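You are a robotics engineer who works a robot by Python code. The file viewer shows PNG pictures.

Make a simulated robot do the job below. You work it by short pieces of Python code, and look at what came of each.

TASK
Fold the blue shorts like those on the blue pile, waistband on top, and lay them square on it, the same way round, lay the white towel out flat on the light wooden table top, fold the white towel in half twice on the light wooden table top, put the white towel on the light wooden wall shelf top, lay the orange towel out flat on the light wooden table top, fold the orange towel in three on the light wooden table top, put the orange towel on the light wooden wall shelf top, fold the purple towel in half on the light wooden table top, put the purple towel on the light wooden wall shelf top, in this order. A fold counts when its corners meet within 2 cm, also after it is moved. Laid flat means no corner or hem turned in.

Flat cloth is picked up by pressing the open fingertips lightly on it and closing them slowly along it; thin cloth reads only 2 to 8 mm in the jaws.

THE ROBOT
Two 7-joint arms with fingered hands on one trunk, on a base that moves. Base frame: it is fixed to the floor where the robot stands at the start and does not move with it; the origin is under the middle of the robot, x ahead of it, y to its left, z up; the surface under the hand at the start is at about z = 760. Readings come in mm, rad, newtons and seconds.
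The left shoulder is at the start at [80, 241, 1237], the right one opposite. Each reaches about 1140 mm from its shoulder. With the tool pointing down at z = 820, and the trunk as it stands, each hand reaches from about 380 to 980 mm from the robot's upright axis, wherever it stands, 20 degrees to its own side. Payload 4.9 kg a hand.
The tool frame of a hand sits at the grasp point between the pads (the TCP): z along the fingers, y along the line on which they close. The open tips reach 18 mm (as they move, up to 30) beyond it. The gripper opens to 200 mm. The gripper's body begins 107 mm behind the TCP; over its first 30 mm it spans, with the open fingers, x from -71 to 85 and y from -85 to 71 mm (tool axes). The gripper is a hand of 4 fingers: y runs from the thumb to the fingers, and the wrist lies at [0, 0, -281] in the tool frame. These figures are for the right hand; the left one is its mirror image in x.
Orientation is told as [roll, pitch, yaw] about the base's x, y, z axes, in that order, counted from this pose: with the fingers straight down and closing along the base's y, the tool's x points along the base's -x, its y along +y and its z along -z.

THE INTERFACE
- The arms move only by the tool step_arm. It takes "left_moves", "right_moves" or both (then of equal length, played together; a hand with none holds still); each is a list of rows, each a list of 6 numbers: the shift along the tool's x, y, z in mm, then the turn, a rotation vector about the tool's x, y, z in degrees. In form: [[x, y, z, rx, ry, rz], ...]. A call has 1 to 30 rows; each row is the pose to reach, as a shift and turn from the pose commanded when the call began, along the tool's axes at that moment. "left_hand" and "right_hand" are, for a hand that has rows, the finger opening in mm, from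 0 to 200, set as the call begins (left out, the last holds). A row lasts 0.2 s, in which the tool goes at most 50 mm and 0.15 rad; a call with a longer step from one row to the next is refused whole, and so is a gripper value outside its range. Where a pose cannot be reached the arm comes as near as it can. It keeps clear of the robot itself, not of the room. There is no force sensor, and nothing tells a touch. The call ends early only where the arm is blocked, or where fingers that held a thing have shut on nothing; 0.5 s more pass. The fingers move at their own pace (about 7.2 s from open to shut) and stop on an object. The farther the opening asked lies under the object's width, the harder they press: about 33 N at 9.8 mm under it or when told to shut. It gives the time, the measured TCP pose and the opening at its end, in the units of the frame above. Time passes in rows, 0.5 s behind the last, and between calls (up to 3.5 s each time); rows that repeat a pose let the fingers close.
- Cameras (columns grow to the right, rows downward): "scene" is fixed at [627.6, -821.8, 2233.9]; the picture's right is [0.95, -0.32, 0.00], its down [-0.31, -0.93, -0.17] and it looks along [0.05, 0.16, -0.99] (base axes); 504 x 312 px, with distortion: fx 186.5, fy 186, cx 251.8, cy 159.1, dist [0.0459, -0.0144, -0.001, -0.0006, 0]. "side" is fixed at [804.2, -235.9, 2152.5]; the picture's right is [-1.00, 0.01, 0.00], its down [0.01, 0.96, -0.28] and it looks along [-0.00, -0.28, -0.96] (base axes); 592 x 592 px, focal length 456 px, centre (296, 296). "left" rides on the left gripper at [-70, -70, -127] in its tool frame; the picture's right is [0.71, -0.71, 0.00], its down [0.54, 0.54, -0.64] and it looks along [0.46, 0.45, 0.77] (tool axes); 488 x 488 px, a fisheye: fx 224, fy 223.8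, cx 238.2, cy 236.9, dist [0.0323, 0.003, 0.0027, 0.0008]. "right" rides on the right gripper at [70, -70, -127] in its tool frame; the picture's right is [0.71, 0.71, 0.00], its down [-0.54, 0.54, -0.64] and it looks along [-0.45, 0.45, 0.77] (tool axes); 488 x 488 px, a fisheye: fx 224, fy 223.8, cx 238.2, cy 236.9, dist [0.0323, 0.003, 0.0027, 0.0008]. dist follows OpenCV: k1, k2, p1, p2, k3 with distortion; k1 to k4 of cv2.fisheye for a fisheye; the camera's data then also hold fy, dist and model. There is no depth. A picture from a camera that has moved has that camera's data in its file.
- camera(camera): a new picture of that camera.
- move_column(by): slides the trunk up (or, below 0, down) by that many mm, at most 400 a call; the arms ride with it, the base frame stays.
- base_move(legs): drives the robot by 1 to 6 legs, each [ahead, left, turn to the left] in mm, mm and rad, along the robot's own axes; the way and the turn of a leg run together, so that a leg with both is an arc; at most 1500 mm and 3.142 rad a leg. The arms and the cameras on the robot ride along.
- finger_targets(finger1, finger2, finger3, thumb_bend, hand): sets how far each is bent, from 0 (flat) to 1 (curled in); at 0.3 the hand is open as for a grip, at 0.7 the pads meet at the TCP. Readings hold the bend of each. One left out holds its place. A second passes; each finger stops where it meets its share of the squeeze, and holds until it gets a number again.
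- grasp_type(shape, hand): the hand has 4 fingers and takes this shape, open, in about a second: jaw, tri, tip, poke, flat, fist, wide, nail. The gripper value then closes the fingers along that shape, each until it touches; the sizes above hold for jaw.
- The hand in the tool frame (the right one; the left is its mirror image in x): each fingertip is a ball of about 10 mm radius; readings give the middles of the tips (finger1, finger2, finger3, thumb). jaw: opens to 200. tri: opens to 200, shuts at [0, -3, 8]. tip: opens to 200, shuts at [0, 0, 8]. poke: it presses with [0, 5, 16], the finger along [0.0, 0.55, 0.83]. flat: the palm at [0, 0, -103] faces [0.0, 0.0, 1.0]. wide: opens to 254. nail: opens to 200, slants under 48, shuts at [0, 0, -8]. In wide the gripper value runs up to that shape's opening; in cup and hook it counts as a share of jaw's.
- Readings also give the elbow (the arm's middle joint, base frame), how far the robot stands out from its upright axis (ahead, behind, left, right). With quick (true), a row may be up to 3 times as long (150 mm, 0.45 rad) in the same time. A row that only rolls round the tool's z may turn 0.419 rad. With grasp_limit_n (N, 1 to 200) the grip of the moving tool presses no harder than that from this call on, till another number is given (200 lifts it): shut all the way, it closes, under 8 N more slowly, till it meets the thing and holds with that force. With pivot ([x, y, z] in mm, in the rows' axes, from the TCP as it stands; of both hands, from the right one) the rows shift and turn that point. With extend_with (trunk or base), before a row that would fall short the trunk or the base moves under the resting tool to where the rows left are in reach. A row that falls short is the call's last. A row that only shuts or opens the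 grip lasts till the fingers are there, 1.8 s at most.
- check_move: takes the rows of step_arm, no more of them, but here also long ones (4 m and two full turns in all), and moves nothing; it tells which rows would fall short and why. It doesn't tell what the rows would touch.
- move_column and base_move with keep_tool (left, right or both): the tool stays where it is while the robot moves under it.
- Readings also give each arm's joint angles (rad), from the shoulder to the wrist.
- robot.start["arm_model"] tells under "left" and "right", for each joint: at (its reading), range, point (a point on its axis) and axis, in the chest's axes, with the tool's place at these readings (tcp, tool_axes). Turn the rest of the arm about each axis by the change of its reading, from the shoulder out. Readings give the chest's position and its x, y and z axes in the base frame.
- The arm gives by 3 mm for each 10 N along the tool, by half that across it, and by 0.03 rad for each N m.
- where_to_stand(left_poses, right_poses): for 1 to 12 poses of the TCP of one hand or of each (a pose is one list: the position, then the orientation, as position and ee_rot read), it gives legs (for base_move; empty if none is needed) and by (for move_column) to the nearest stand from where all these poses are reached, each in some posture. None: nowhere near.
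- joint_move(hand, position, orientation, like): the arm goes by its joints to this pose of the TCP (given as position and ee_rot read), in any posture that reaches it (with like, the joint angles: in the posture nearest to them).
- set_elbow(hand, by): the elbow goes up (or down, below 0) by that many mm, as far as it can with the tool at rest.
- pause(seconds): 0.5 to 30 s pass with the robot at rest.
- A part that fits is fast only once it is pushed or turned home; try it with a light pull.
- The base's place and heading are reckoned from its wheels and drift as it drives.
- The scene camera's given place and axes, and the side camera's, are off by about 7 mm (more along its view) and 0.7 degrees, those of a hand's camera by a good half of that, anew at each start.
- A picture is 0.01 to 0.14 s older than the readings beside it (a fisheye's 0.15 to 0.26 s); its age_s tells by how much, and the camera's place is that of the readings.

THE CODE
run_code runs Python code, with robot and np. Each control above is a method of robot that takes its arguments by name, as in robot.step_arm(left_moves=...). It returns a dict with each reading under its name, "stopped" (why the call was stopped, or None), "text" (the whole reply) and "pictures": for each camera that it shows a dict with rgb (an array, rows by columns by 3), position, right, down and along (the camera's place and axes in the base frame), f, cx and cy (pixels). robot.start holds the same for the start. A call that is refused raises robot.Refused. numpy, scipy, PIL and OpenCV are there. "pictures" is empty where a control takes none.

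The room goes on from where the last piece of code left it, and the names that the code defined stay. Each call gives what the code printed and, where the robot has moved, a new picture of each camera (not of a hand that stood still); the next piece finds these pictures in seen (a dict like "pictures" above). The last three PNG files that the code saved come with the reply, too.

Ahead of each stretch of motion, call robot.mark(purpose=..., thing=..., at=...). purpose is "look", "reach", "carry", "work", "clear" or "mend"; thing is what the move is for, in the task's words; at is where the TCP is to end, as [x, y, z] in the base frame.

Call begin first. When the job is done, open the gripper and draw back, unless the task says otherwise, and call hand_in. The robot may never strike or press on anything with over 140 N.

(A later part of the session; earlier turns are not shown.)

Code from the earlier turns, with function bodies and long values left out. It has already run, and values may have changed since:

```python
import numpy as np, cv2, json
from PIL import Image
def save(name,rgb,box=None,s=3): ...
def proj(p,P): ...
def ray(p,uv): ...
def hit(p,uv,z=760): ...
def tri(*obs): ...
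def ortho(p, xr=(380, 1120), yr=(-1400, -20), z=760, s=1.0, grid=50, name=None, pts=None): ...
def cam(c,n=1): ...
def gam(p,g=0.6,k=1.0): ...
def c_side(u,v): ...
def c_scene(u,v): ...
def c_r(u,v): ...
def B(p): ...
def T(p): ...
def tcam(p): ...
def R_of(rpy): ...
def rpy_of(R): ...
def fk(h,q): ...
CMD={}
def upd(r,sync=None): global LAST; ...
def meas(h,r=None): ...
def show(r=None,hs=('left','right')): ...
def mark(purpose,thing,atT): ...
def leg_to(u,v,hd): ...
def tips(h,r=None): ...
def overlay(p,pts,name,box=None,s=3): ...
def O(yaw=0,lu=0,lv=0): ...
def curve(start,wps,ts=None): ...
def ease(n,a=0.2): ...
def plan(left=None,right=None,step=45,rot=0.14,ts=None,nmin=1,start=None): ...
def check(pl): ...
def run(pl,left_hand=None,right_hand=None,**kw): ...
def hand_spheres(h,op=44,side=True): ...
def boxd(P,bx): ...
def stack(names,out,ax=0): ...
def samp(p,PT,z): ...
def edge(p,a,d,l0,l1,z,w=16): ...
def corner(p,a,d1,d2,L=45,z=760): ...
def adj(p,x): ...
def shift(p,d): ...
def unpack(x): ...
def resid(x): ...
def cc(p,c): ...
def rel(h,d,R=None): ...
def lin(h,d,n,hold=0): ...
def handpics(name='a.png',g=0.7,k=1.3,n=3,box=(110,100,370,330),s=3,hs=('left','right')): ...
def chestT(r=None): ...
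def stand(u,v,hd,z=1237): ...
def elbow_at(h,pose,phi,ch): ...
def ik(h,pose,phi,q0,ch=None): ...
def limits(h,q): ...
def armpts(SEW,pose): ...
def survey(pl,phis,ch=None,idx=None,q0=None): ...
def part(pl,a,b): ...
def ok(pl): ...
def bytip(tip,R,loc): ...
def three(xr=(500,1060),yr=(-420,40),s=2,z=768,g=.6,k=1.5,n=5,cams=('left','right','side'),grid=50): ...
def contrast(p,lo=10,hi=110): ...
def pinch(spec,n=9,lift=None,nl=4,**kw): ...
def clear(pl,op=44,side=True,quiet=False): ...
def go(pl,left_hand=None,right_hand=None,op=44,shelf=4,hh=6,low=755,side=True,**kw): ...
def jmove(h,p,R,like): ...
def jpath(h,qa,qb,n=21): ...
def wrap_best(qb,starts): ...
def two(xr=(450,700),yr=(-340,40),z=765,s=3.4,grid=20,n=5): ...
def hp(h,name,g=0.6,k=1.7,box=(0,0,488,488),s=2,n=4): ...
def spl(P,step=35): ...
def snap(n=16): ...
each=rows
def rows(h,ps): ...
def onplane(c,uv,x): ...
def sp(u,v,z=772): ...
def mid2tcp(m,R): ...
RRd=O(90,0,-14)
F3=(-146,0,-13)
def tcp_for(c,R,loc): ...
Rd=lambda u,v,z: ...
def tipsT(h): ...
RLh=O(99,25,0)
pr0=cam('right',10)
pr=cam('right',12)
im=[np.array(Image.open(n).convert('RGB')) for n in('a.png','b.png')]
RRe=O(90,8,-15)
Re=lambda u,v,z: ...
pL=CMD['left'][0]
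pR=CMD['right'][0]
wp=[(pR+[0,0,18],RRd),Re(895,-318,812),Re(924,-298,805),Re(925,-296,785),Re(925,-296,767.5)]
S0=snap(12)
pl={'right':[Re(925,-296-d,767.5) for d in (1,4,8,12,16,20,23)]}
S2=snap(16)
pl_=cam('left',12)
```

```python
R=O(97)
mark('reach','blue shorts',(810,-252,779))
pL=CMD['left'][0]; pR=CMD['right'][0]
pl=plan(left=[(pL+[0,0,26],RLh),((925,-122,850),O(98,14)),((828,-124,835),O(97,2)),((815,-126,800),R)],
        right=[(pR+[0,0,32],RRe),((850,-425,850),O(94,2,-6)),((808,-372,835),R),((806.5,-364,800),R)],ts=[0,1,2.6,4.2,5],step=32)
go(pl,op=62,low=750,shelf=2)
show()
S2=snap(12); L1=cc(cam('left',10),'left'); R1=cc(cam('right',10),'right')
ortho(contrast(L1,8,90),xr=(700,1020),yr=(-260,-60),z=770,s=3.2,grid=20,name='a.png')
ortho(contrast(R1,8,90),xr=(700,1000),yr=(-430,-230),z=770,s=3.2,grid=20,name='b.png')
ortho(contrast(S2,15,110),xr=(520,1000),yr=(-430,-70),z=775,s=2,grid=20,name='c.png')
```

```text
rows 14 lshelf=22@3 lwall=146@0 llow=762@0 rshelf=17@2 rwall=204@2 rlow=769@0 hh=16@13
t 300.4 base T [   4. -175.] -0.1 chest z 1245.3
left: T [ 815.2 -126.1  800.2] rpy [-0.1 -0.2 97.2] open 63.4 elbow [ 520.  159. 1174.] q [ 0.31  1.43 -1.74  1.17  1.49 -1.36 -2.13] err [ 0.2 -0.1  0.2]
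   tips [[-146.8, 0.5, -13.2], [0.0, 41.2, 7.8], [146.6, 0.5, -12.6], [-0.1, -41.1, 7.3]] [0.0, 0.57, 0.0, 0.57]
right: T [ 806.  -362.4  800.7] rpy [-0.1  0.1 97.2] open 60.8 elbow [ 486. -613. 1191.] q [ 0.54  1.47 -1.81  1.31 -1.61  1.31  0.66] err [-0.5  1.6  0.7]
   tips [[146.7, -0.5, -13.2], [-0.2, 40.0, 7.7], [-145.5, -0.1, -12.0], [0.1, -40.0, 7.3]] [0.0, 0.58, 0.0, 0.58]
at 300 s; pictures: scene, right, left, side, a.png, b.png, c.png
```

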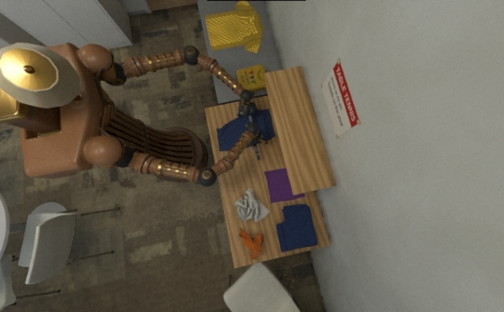

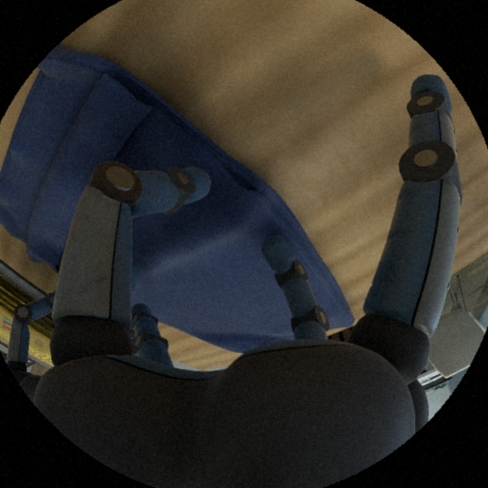

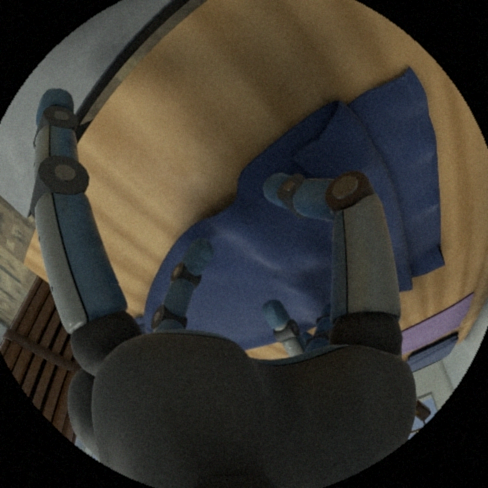

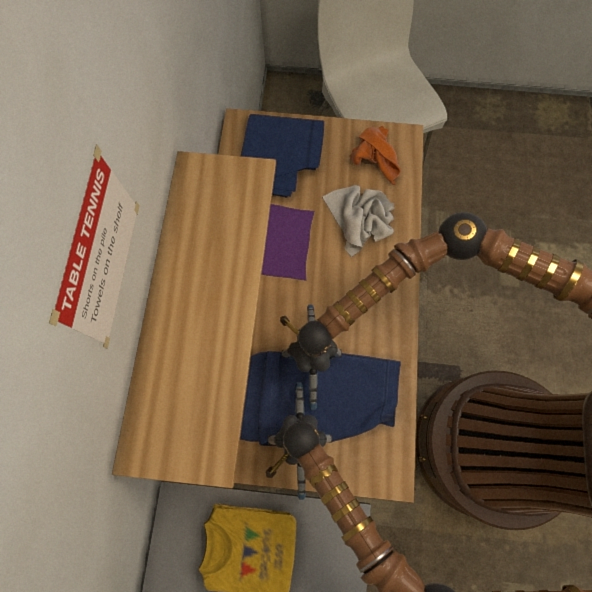

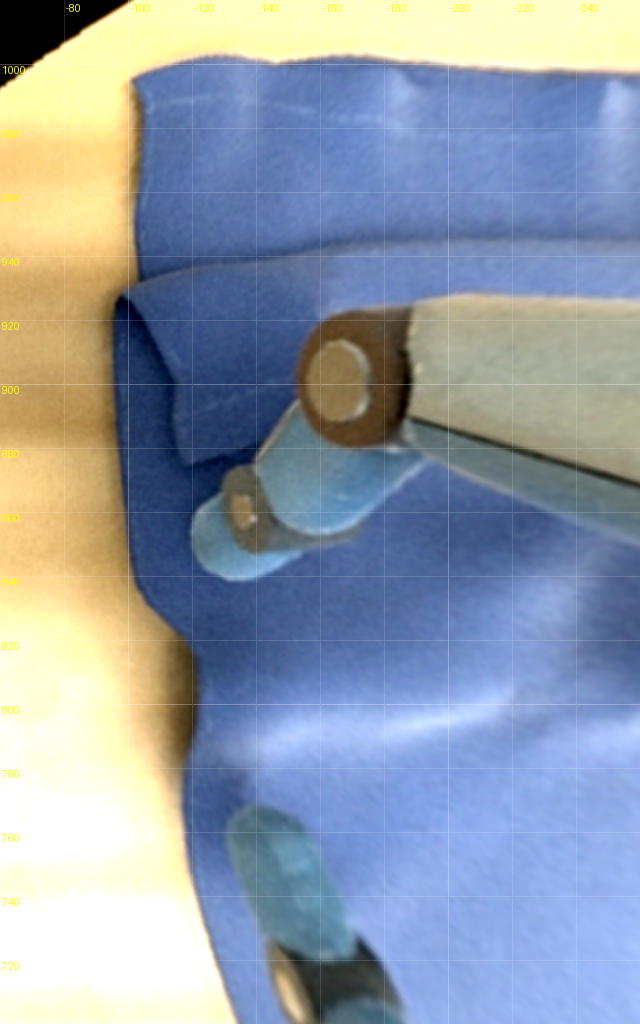

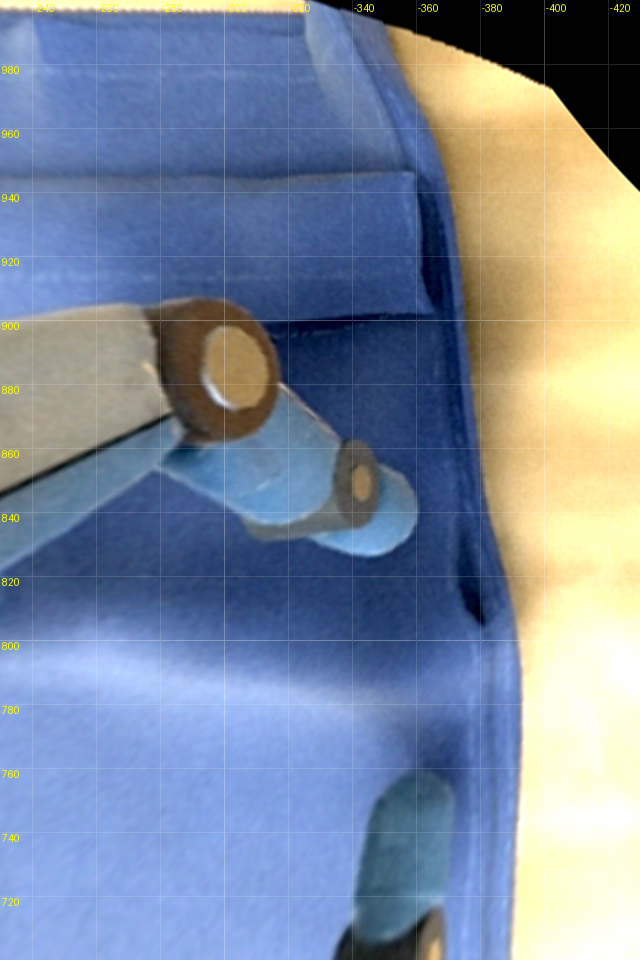

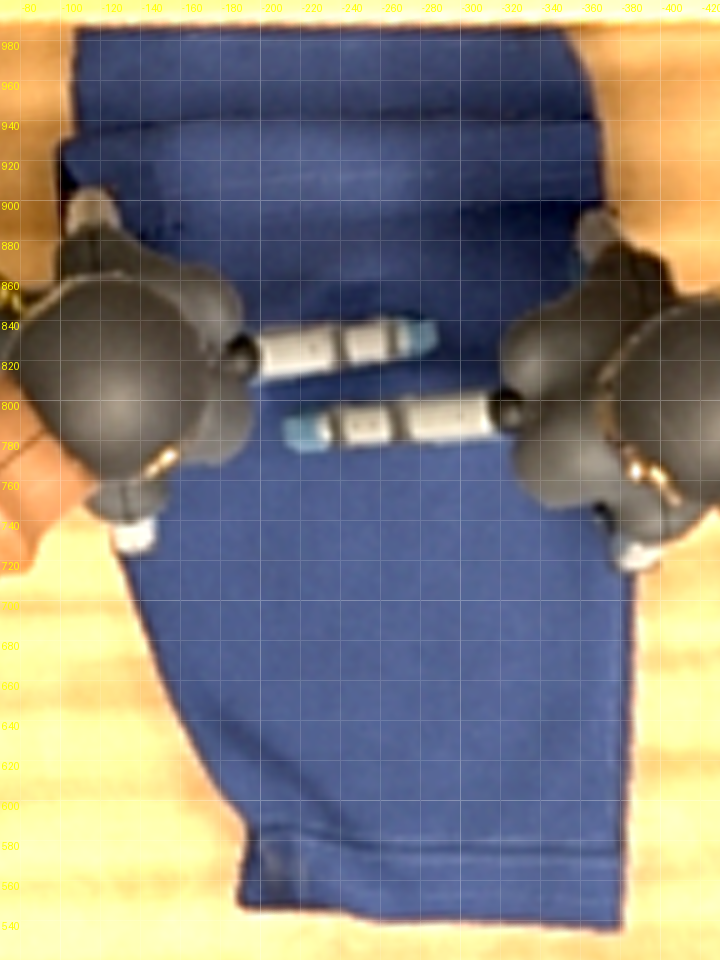

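```python
RRt=O(97,-14,0); TH_=(0,-40,7.5)
Rt=lambda u,v,z: bytip((u,v,z),RRt,TH_)
Lp=tcp_for((968,-135,767.5),RLh,(0,41,8))
mark('mend','blue shorts',Rt(862,-345,768)[0])
pl=plan(left=[((835,-124,832),O(97,3)),((940,-122,845),O(98,18)),(Lp+[-5,0,24],RLh),(Lp,RLh)],
        right=[((806,-360,812),O(97,-3)),Rt(855,-335,806),Rt(862,-323,790),Rt(862,-322,768)],ts=[0,1,2.8,4.2,5],step=30)
go(pl,op=62,low=748,shelf=2)
show(); print(tipsT('left')[1],tipsT('right')[3])
R0_pic=cc(cam('right',10),'right')
go({'right':[Rt(862,-322-d,768) for d in (1,3,6,9,12,14)]},op=62,low=748,shelf=2)
show(); print(tipsT('left')[1],tipsT('right')[3])
R1=cc(cam('right',10),'right'); S2=snap(12)
ortho(contrast(R0_pic,8,90),xr=(700,1000),yr=(-420,-270),z=770,s=3.2,grid=20,name='a.png')
ortho(contrast(R1,8,90),xr=(700,1000),yr=(-420,-270),z=770,s=3.2,grid=20,name='b.png')
def hcat(ns,out): 
    im=[np.array(Image.open(n).convert('RGB')) for n in ns]; H=max(i.shape[0] for i in im)
    Image.fromarray(np.hstack([np.pad(i,((0,H-i.shape[0]),(0,0),(0,0))) for i in im])).save(out)
hcat(['a.png','b.png'],'a.png')
pl_=cam('left',12); save('b.png',contrast(pl_,5,90)['rgb'],(90,180,340,380),4)
ortho(contrast(S2,15,110),xr=(520,1000),yr=(-430,-70),z=775,s=2,grid=20,name='c.png')
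```

```text
rows 14 lshelf=28@10 lwall=146@12 llow=758@13 rshelf=10@9 rwall=245@10 rlow=757@13 hh=17@0
t 303.7 base T [   4. -175.] -0.1 chest z 1243.7
left: T [1002.  -128.2  793.5] rpy [-24.3   3.7  98.3] open 63.4 elbow [ 527.   66. 1153.] q [ 0.1   1.38 -1.72  0.69  1.28 -0.98 -2.26] err [0.7 0.4 1.6]
   tips [[-146.8, 0.5, -13.2], [0.3, 38.5, 7.0], [146.6, 0.5, -12.6], [-0.1, -41.1, 7.3]] [0.0, 0.59, 0.0, 0.57]
right: T [ 827.2 -325.2  789.9] rpy [13.3 -1.8 96.9] open 61.1 elbow [ 521. -495. 1167.] q [ 0.27  1.42 -1.76  0.79 -1.43  1.52  0.4 ] err [2.  1.7 5. ]
   tips [[146.7, -0.5, -13.2], [-0.2, 40.0, 7.7], [-145.5, -0.1, -12.0], [0.0, -38.2, 6.5]] [0.0, 0.58, 0.0, 0.58]
[ 970.4 -134.6  771.3] [ 862.6 -320.5  774.8]
rows 6 rshelf=19@0 rwall=245@0 rlow=757@0 hh=78@0
t 305.4 base T [   4. -175.] -0.1 chest z 1243.5
left: T [1002.3 -127.7  794.6] rpy [-24.3   3.8  98.3] open 61.8 elbow [ 527.   65. 1153.] q [ 0.1   1.38 -1.72  0.68  1.28 -0.98 -2.26] err [1.  0.9 2.7]
   tips [[-146.8, 0.5, -13.2], [-0.3, 38.3, 7.4], [146.6, 0.5, -12.6], [-0.1, -41.1, 7.3]] [0.0, 0.58, 0.0, 0.57]
right: T [ 826.5 -336.2  791.2] rpy [13.  -2.1 97.2] open 60.5 elbow [ 519. -507. 1167.] q [ 0.29  1.42 -1.76  0.82 -1.44  1.52  0.39] err [1.2 4.6 6.3]
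   tips [[146.7, -0.5, -13.2], [-0.2, 40.0, 7.7], [-145.5, -0.1, -12.0], [-0.7, -40.4, 7.8]] [0.0, 0.58, 0.0, 0.58]
[ 971.  -133.4  772.1] [ 863.7 -330.2  774.5]
at 305 s; pictures: scene, right, left, side, a.png, b.png, c.png
```

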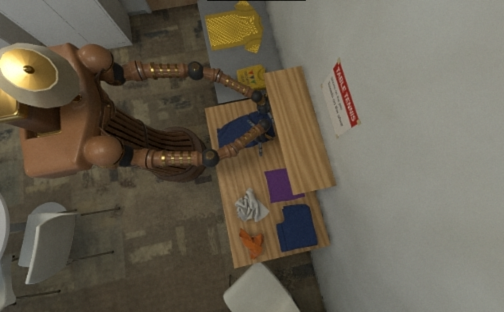

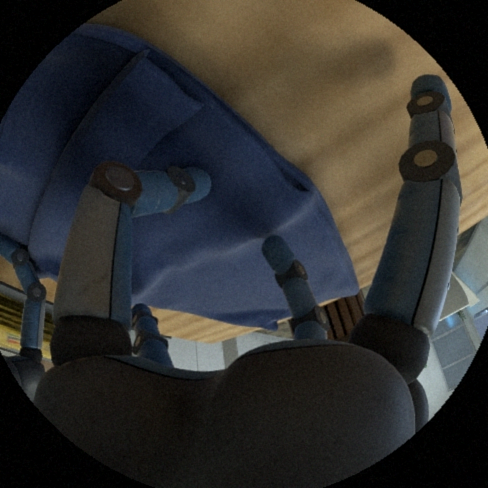

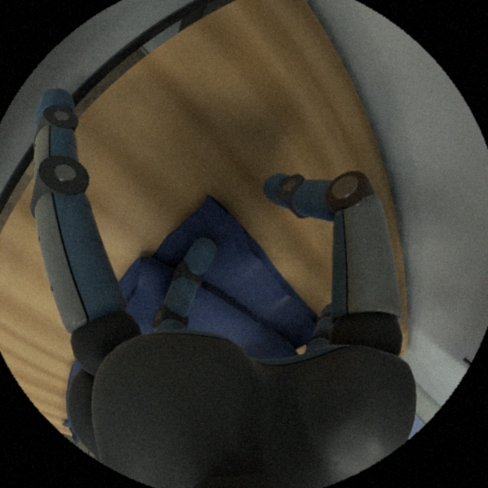

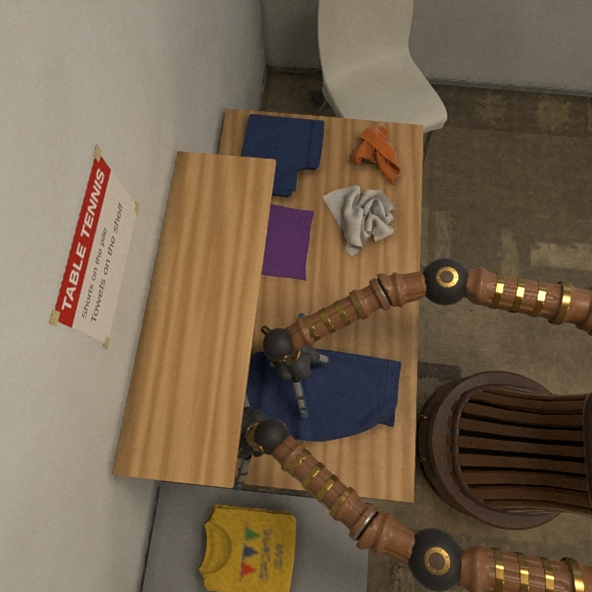

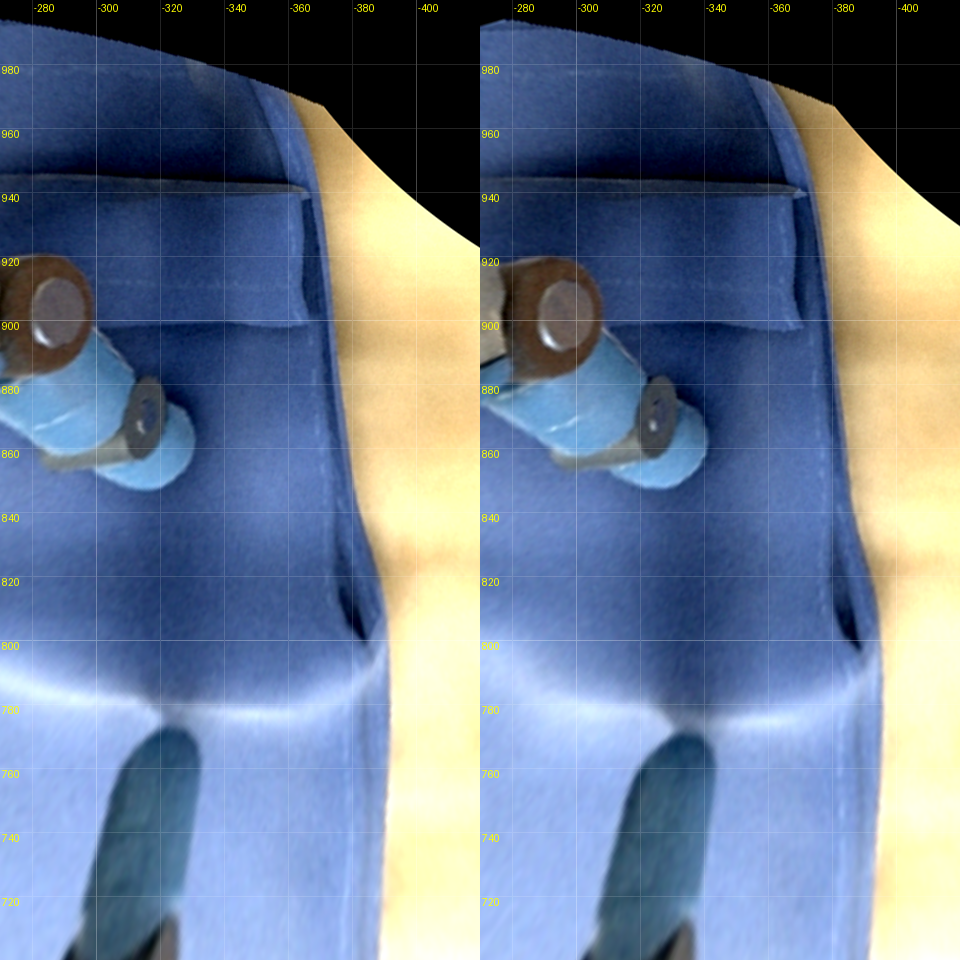

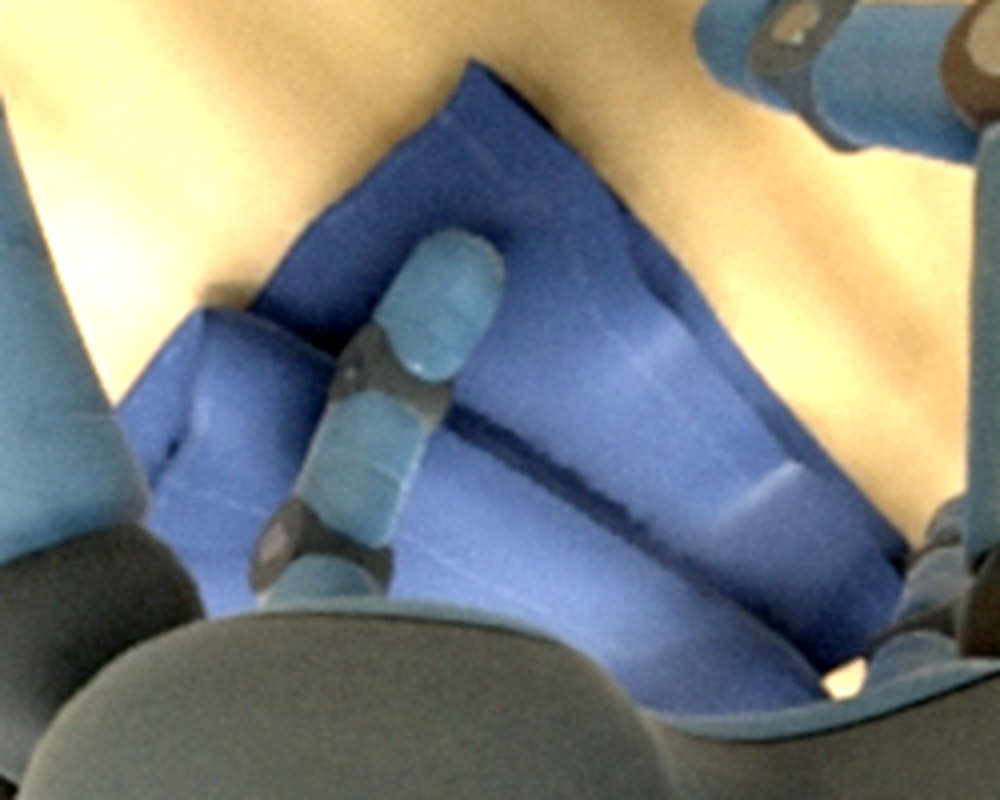

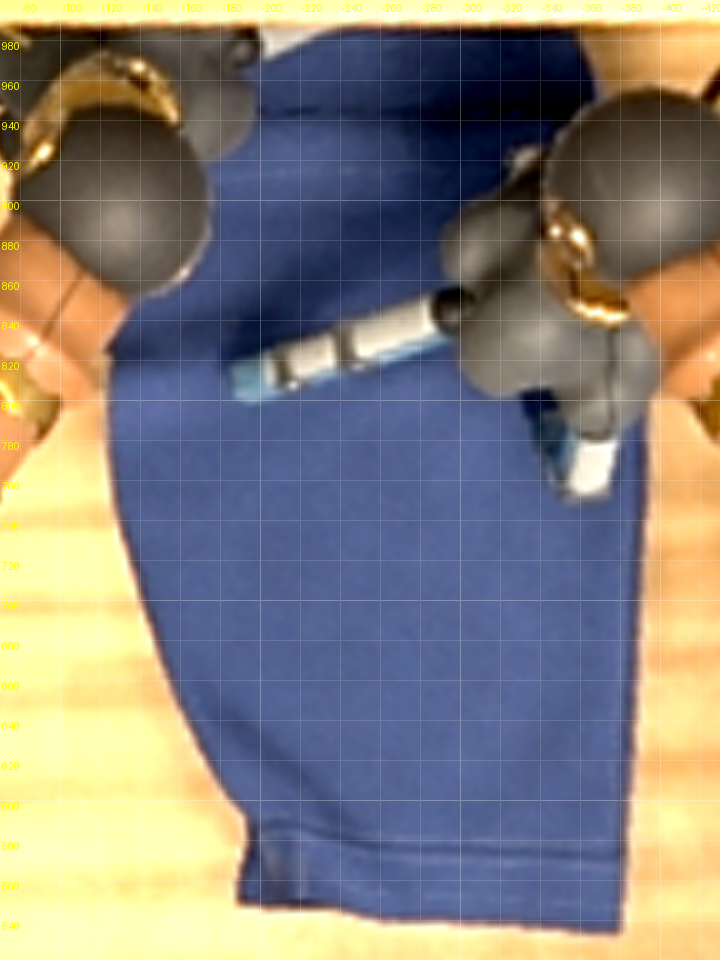

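```python
mark('mend','blue shorts',Rt(862,-348,770)[0])
pL=CMD['left'][0]
pl={'right':[Rt(862,-336-d,769.5) for d in (0,2,5,8,11,12)],'left':[(pL+[0,0,-1.5],RLh)]*6}
go(pl,op=62,low=748,shelf=2)
show(); print(tipsT('left')[1],tipsT('right')[3])
R2=cc(cam('right',10),'right'); S2=snap(12)
ortho(contrast(R1,8,90),xr=(700,1000),yr=(-420,-270),z=770,s=3.2,grid=20,name='a.png')
ortho(contrast(R2,8,90),xr=(700,1000),yr=(-420,-270),z=770,s=3.2,grid=20,name='b.png')
hcat(['a.png','b.png'],'a.png')
pl_=cam('left',12); save('b.png',contrast(pl_,5,90)['rgb'],(90,180,340,380),4)
ortho(contrast(S2,15,110),xr=(520,1000),yr=(-430,-70),z=775,s=2,grid=20,name='c.png')
```

```text
rows 6 lshelf=35@0 lwall=146@0 llow=757@5 rshelf=18@0 rwall=245@0 rlow=759@5 hh=86@0
t 307.1 base T [   4. -175.] -0.1 chest z 1243.5
left: T [1003.  -127.9  794.7] rpy [-24.3   3.8  98.3] open 63.4 elbow [ 526.   64. 1153.] q [ 0.09  1.38 -1.72  0.68  1.28 -0.98 -2.26] err [1.6 0.7 4.3]
   tips [[-146.8, 0.5, -13.2], [-0.2, 40.0, 7.8], [146.6, 0.5, -12.6], [-0.1, -41.1, 7.3]] [0.0, 0.58, 0.0, 0.57]
right: T [ 827.2 -348.8  792. ] rpy [13.  -2.2 97.2] open 60.5 elbow [ 517. -514. 1168.] q [ 0.31  1.42 -1.76  0.82 -1.44  1.52  0.37] err [1.9 4.  5.6]
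   tips [[146.7, -0.5, -13.2], [-0.2, 40.0, 7.7], [-145.5, -0.1, -12.0], [-0.4, -42.3, 9.2]] [0.0, 0.58, 0.0, 0.58]
[ 970.3 -134.   771.2] [ 865.9 -342.9  773.5]
at 307 s; pictures: scene, right, side, a.png, b.png, c.png
```

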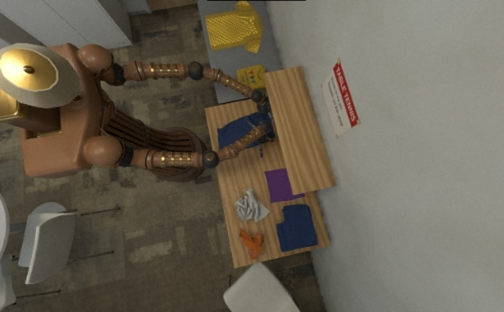

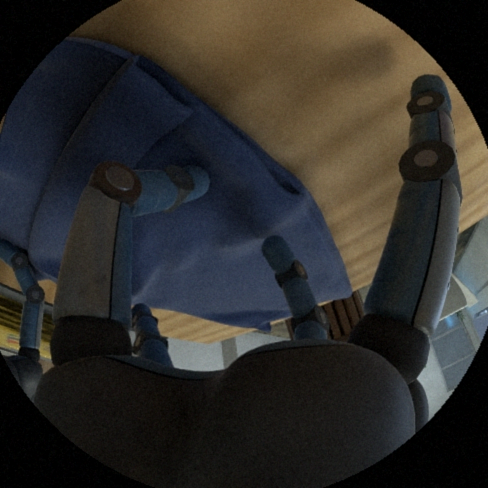

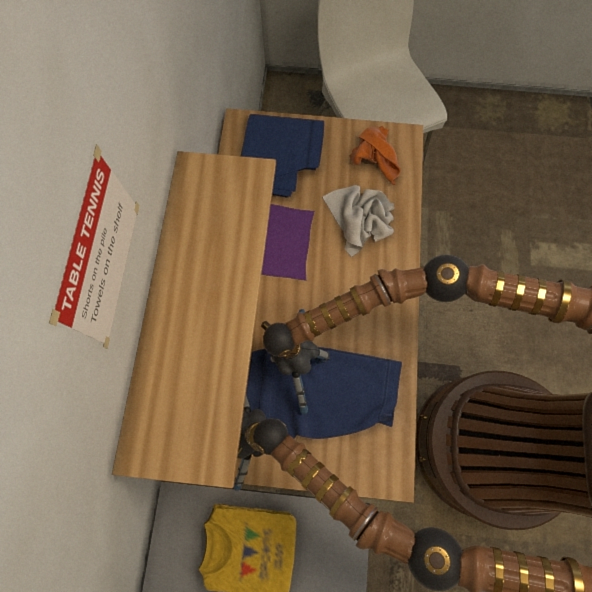

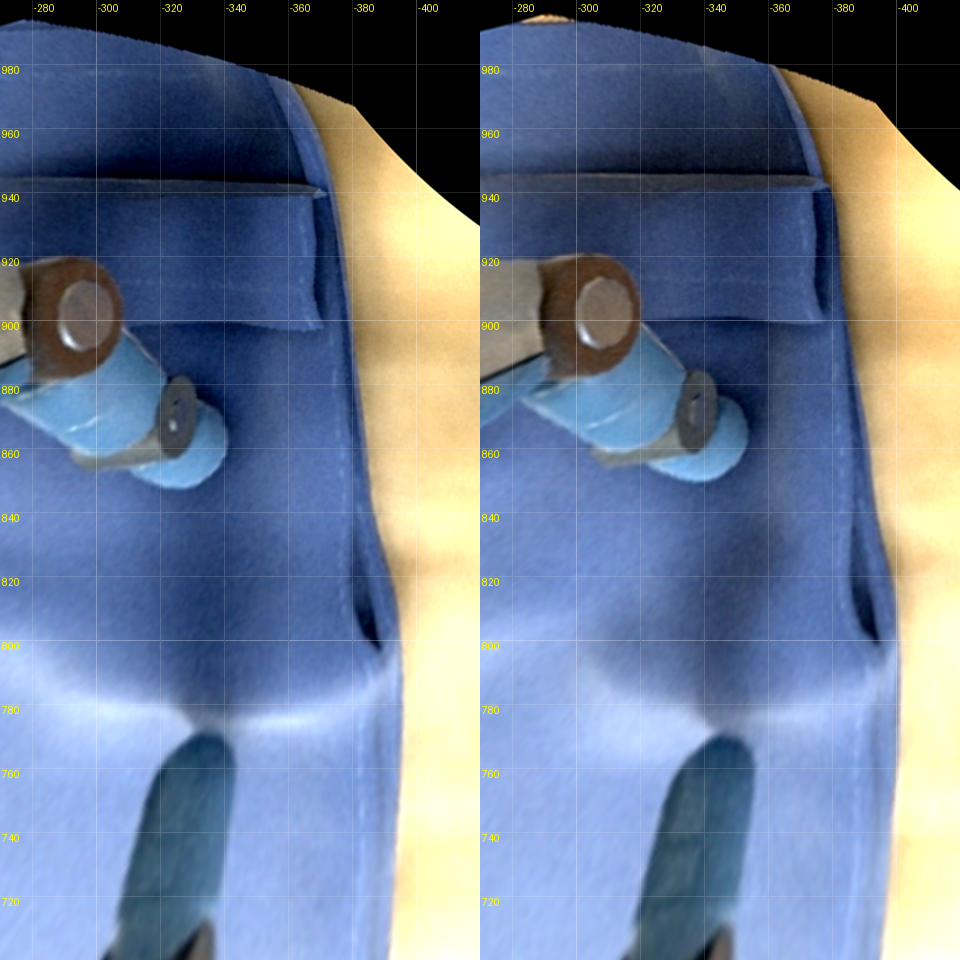

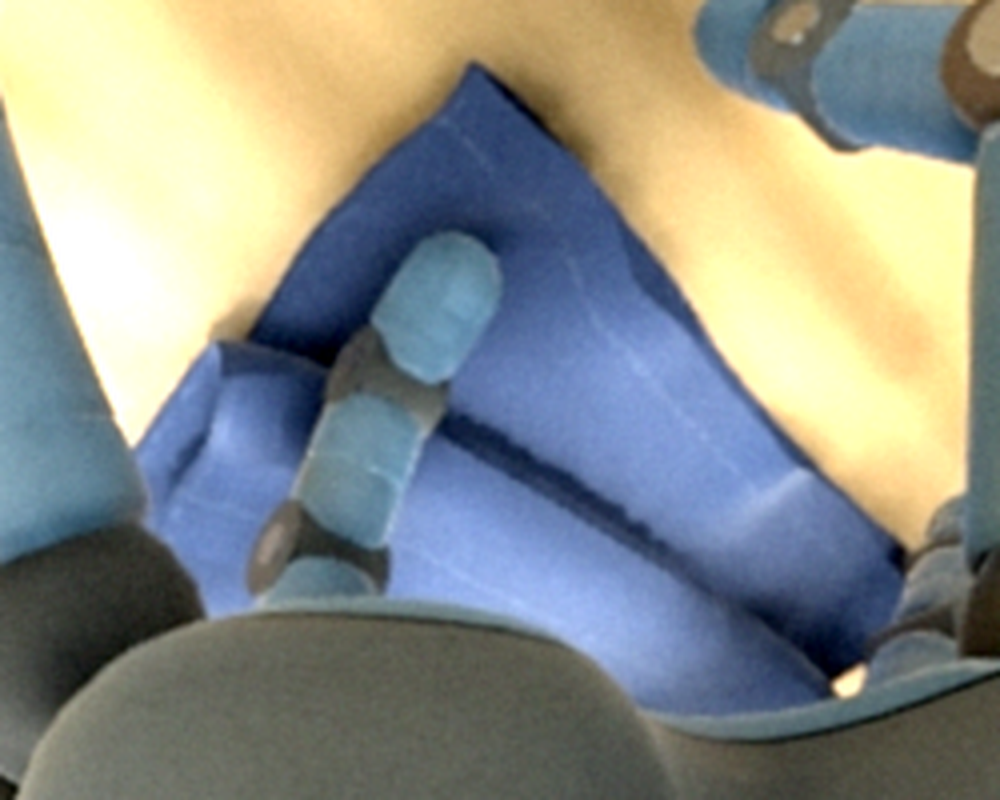

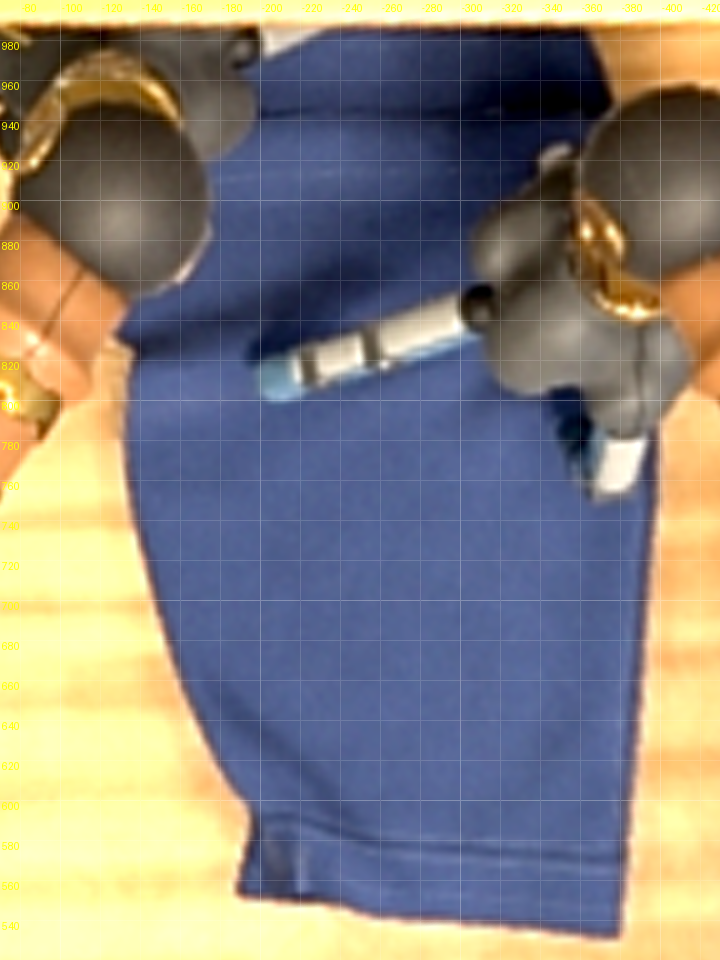

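```python
R=O(95.5)
mark('reach','blue shorts',(811,-264,800))
pL=CMD['left'][0]; pR=CMD['right'][0]
pl=plan(left=[(pL+[0,0,28],RLh),((925,-135,850),O(97,14)),((830,-149,835),O(96,2)),((818.5,-151,803),R)],
        right=[(pR+[0,2,26],RRt),((812,-368,826),O(96,-6)),((805,-377,820),R),((804,-378,803),R)],ts=[0,1,2.6,4.2,5],step=32)
go(pl,op=62,low=750,shelf=2)
show()
S2=snap(12); L1=cc(cam('left',10),'left'); R1=cc(cam('right',10),'right')
ortho(contrast(L1,8,90),xr=(700,1020),yr=(-280,-80),z=770,s=3.2,grid=20,name='a.png')
ortho(contrast(R1,8,90),xr=(700,1020),yr=(-440,-240),z=770,s=3.2,grid=20,name='b.png'); hcat(['a.png','b.png'],'a.png')
ortho(contrast(S2,15,110),xr=(520,1000),yr=(-430,-70),z=775,s=2,grid=20,name='c.png')
```

```text
rows 14 lshelf=22@3 lwall=146@0 llow=761@0 rshelf=10@2 rwall=245@0 rlow=764@0 hh=17@12
t 310.7 base T [   4. -175.] -0.1 chest z 1244.3
left: T [ 819.4 -150.7  802.9] rpy [ 0.  -0.1 95.4] open 63.4 elbow [ 525.  135. 1174.] q [ 0.26  1.43 -1.72  1.12  1.5  -1.37 -2.16] err [ 0.9  0.3 -0.1]
   tips [[-146.8, 0.5, -13.2], [0.2, 40.3, 8.5], [146.6, 0.5, -12.6], [-0.1, -41.1, 7.3]] [0.0, 0.57, 0.0, 0.57]
right: T [ 804.6 -376.7  804. ] rpy [ 0.1 -0.2 95.8] open 60.8 elbow [ 482. -623. 1194.] q [ 0.57  1.48 -1.81  1.32 -1.6   1.31  0.66] err [0.6 1.3 1. ]
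   tips [[146.7, -0.5, -13.2], [-0.2, 40.0, 7.7], [-145.5, -0.1, -12.0], [0.4, -41.7, 8.5]] [0.0, 0.58, 0.0, 0.58]
at 311 s; pictures: scene, right, left, side, b.png, a.png, c.png
```

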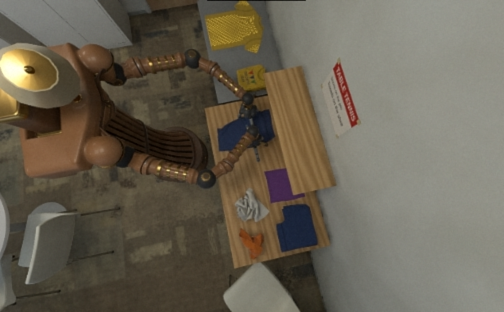

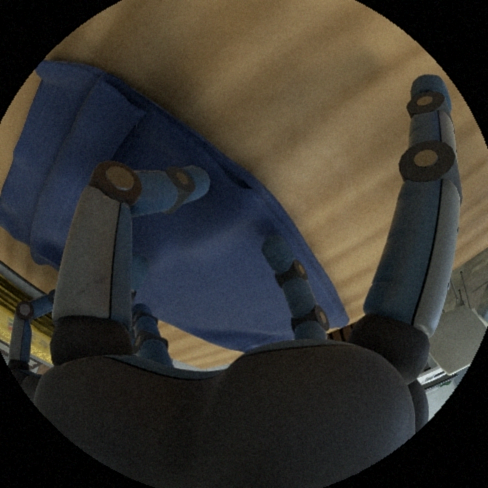

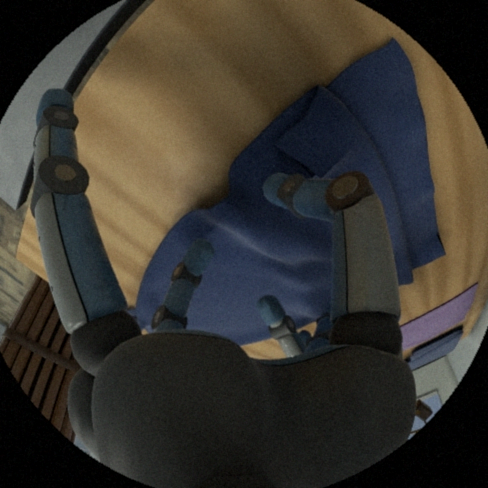

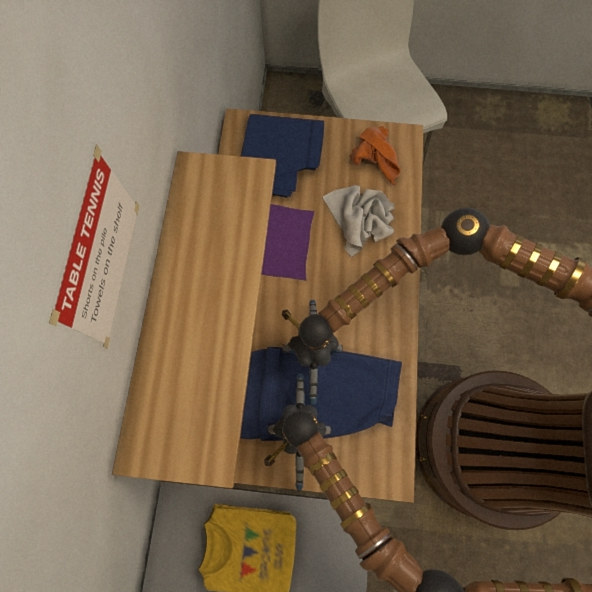

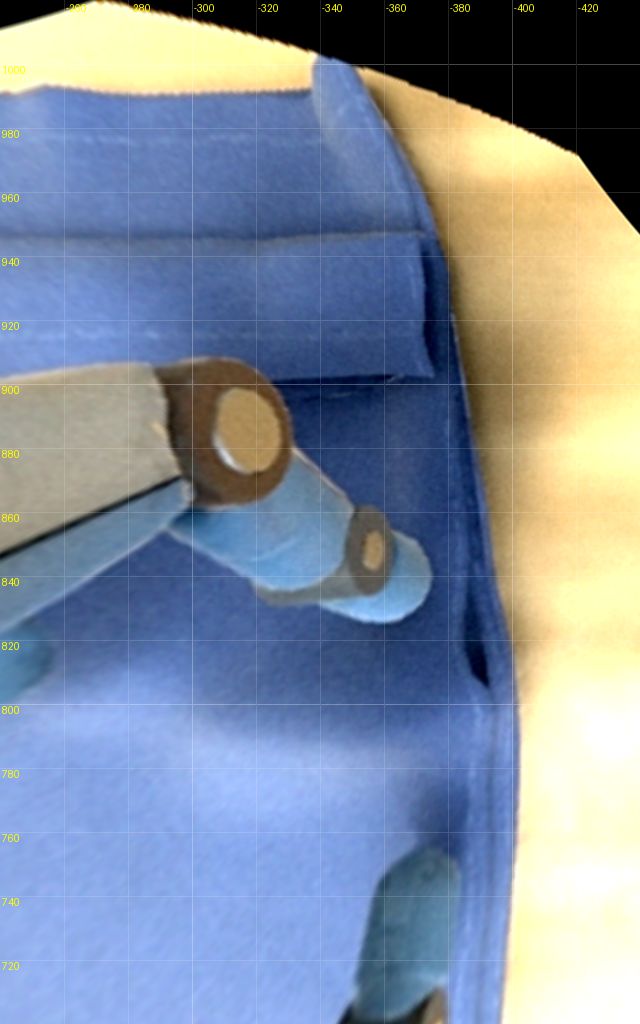

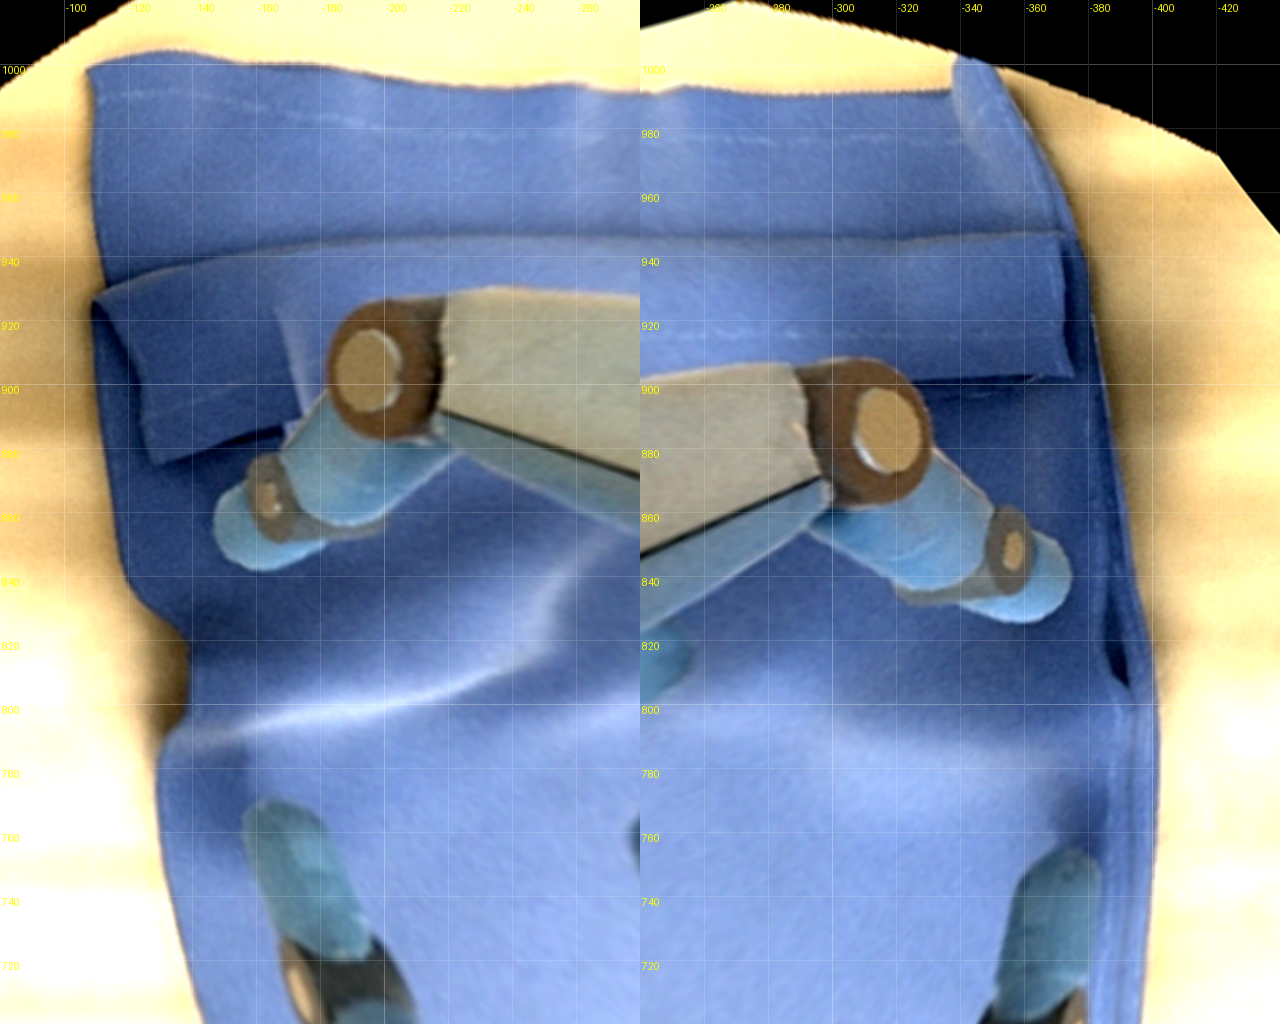

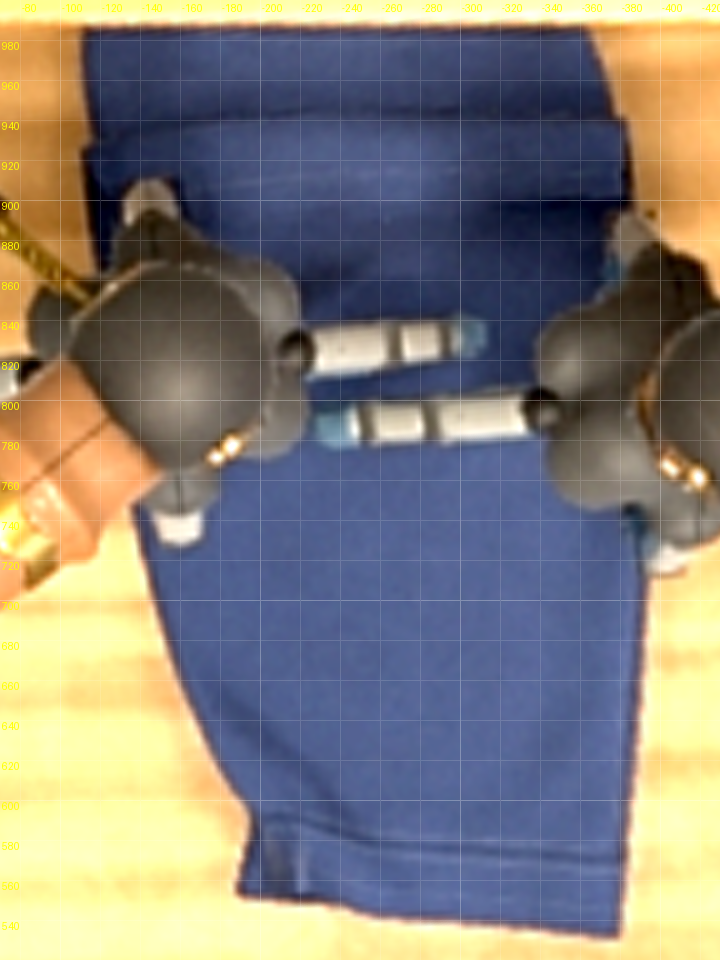

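```python
mark('work','blue shorts',(811,-264,825))
go(plan(left=[((817,-151,779),R)],right=[((803.5,-379,778.5),R)],step=9),op=62,hh=4)
show()
pinch({'left':(0.6,0.6,0),'right':(0.6,-0.6,0)},n=13,lift=(0,0,45),nl=4)
show()
a=hp('left','a.png',box=(60,20,470,380),s=2); b=hp('right','b.png',box=(0,20,410,380),s=2)
S2=snap(12); ortho(contrast(S2,15,110),xr=(520,1000),yr=(-430,-70),z=775,s=2,grid=20,name='c.png')
```

```text
rows 4 lshelf=84@0 lwall=297@0 llow=761@3 rshelf=99@0 rwall=298@1 rlow=760@3 hh=16@3
t 312.0 base T [   4. -175.] -0.1 chest z 1243.7
left: T [ 817.3 -150.9  782. ] rpy [-0.2  0.  95.3] open 64.0 elbow [ 524.  132. 1164.] q [ 0.25  1.41 -1.75  1.1   1.5  -1.33 -2.17] err [0.3 0.1 3. ]
   tips [[-146.8, 0.5, -13.2], [-0.2, 40.1, 7.7], [146.6, 0.5, -12.6], [-0.1, -41.1, 7.3]] [0.0, 0.58, 0.0, 0.57]
right: T [ 803.6 -377.3  782.5] rpy [-0.1 -0.3 95.8] open 62.4 elbow [ 481. -620. 1181.] q [ 0.56  1.45 -1.83  1.3  -1.62  1.29  0.65] err [0.1 1.7 4. ]
   tips [[146.7, -0.5, -13.2], [-1.4, 39.3, 8.3], [-145.5, -0.1, -12.0], [0.4, -41.7, 8.5]] [0.0, 0.58, 0.0, 0.57]
t 317.9 base T [   4. -175.] -0.1 chest z 1243.4
left: T [ 818.2 -150.6  824.2] rpy [ 0.  -0.1 95.3] open 12.5 elbow [ 526.  140. 1188.] q [ 0.26  1.46 -1.73  1.15  1.53 -1.38 -2.15] err [ 0.6 -0.2  0.2]
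   tips [[-114.8, 0.3, 5.6], [-0.1, 5.7, 2.2], [115.6, 0.4, 6.1], [0.0, -12.7, 7.5]] [0.26, 0.73, 0.26, 0.68]
right: T [ 803.8 -378.4  824.6] rpy [-0.  -0.2 95.8] open 12.5 elbow [ 480. -628. 1206.] q [ 0.58  1.51 -1.8   1.34 -1.58  1.33  0.67] err [-0.3  1.2  1.1]
   tips [[114.9, -0.7, 6.1], [0.1, 13.4, 5.8], [-124.0, -0.3, 3.9], [0.1, -9.6, 6.5]] [0.26, 0.7, 0.19, 0.68]
at 318 s; pictures: scene, right, left, side, a.png, b.png, c.png
```

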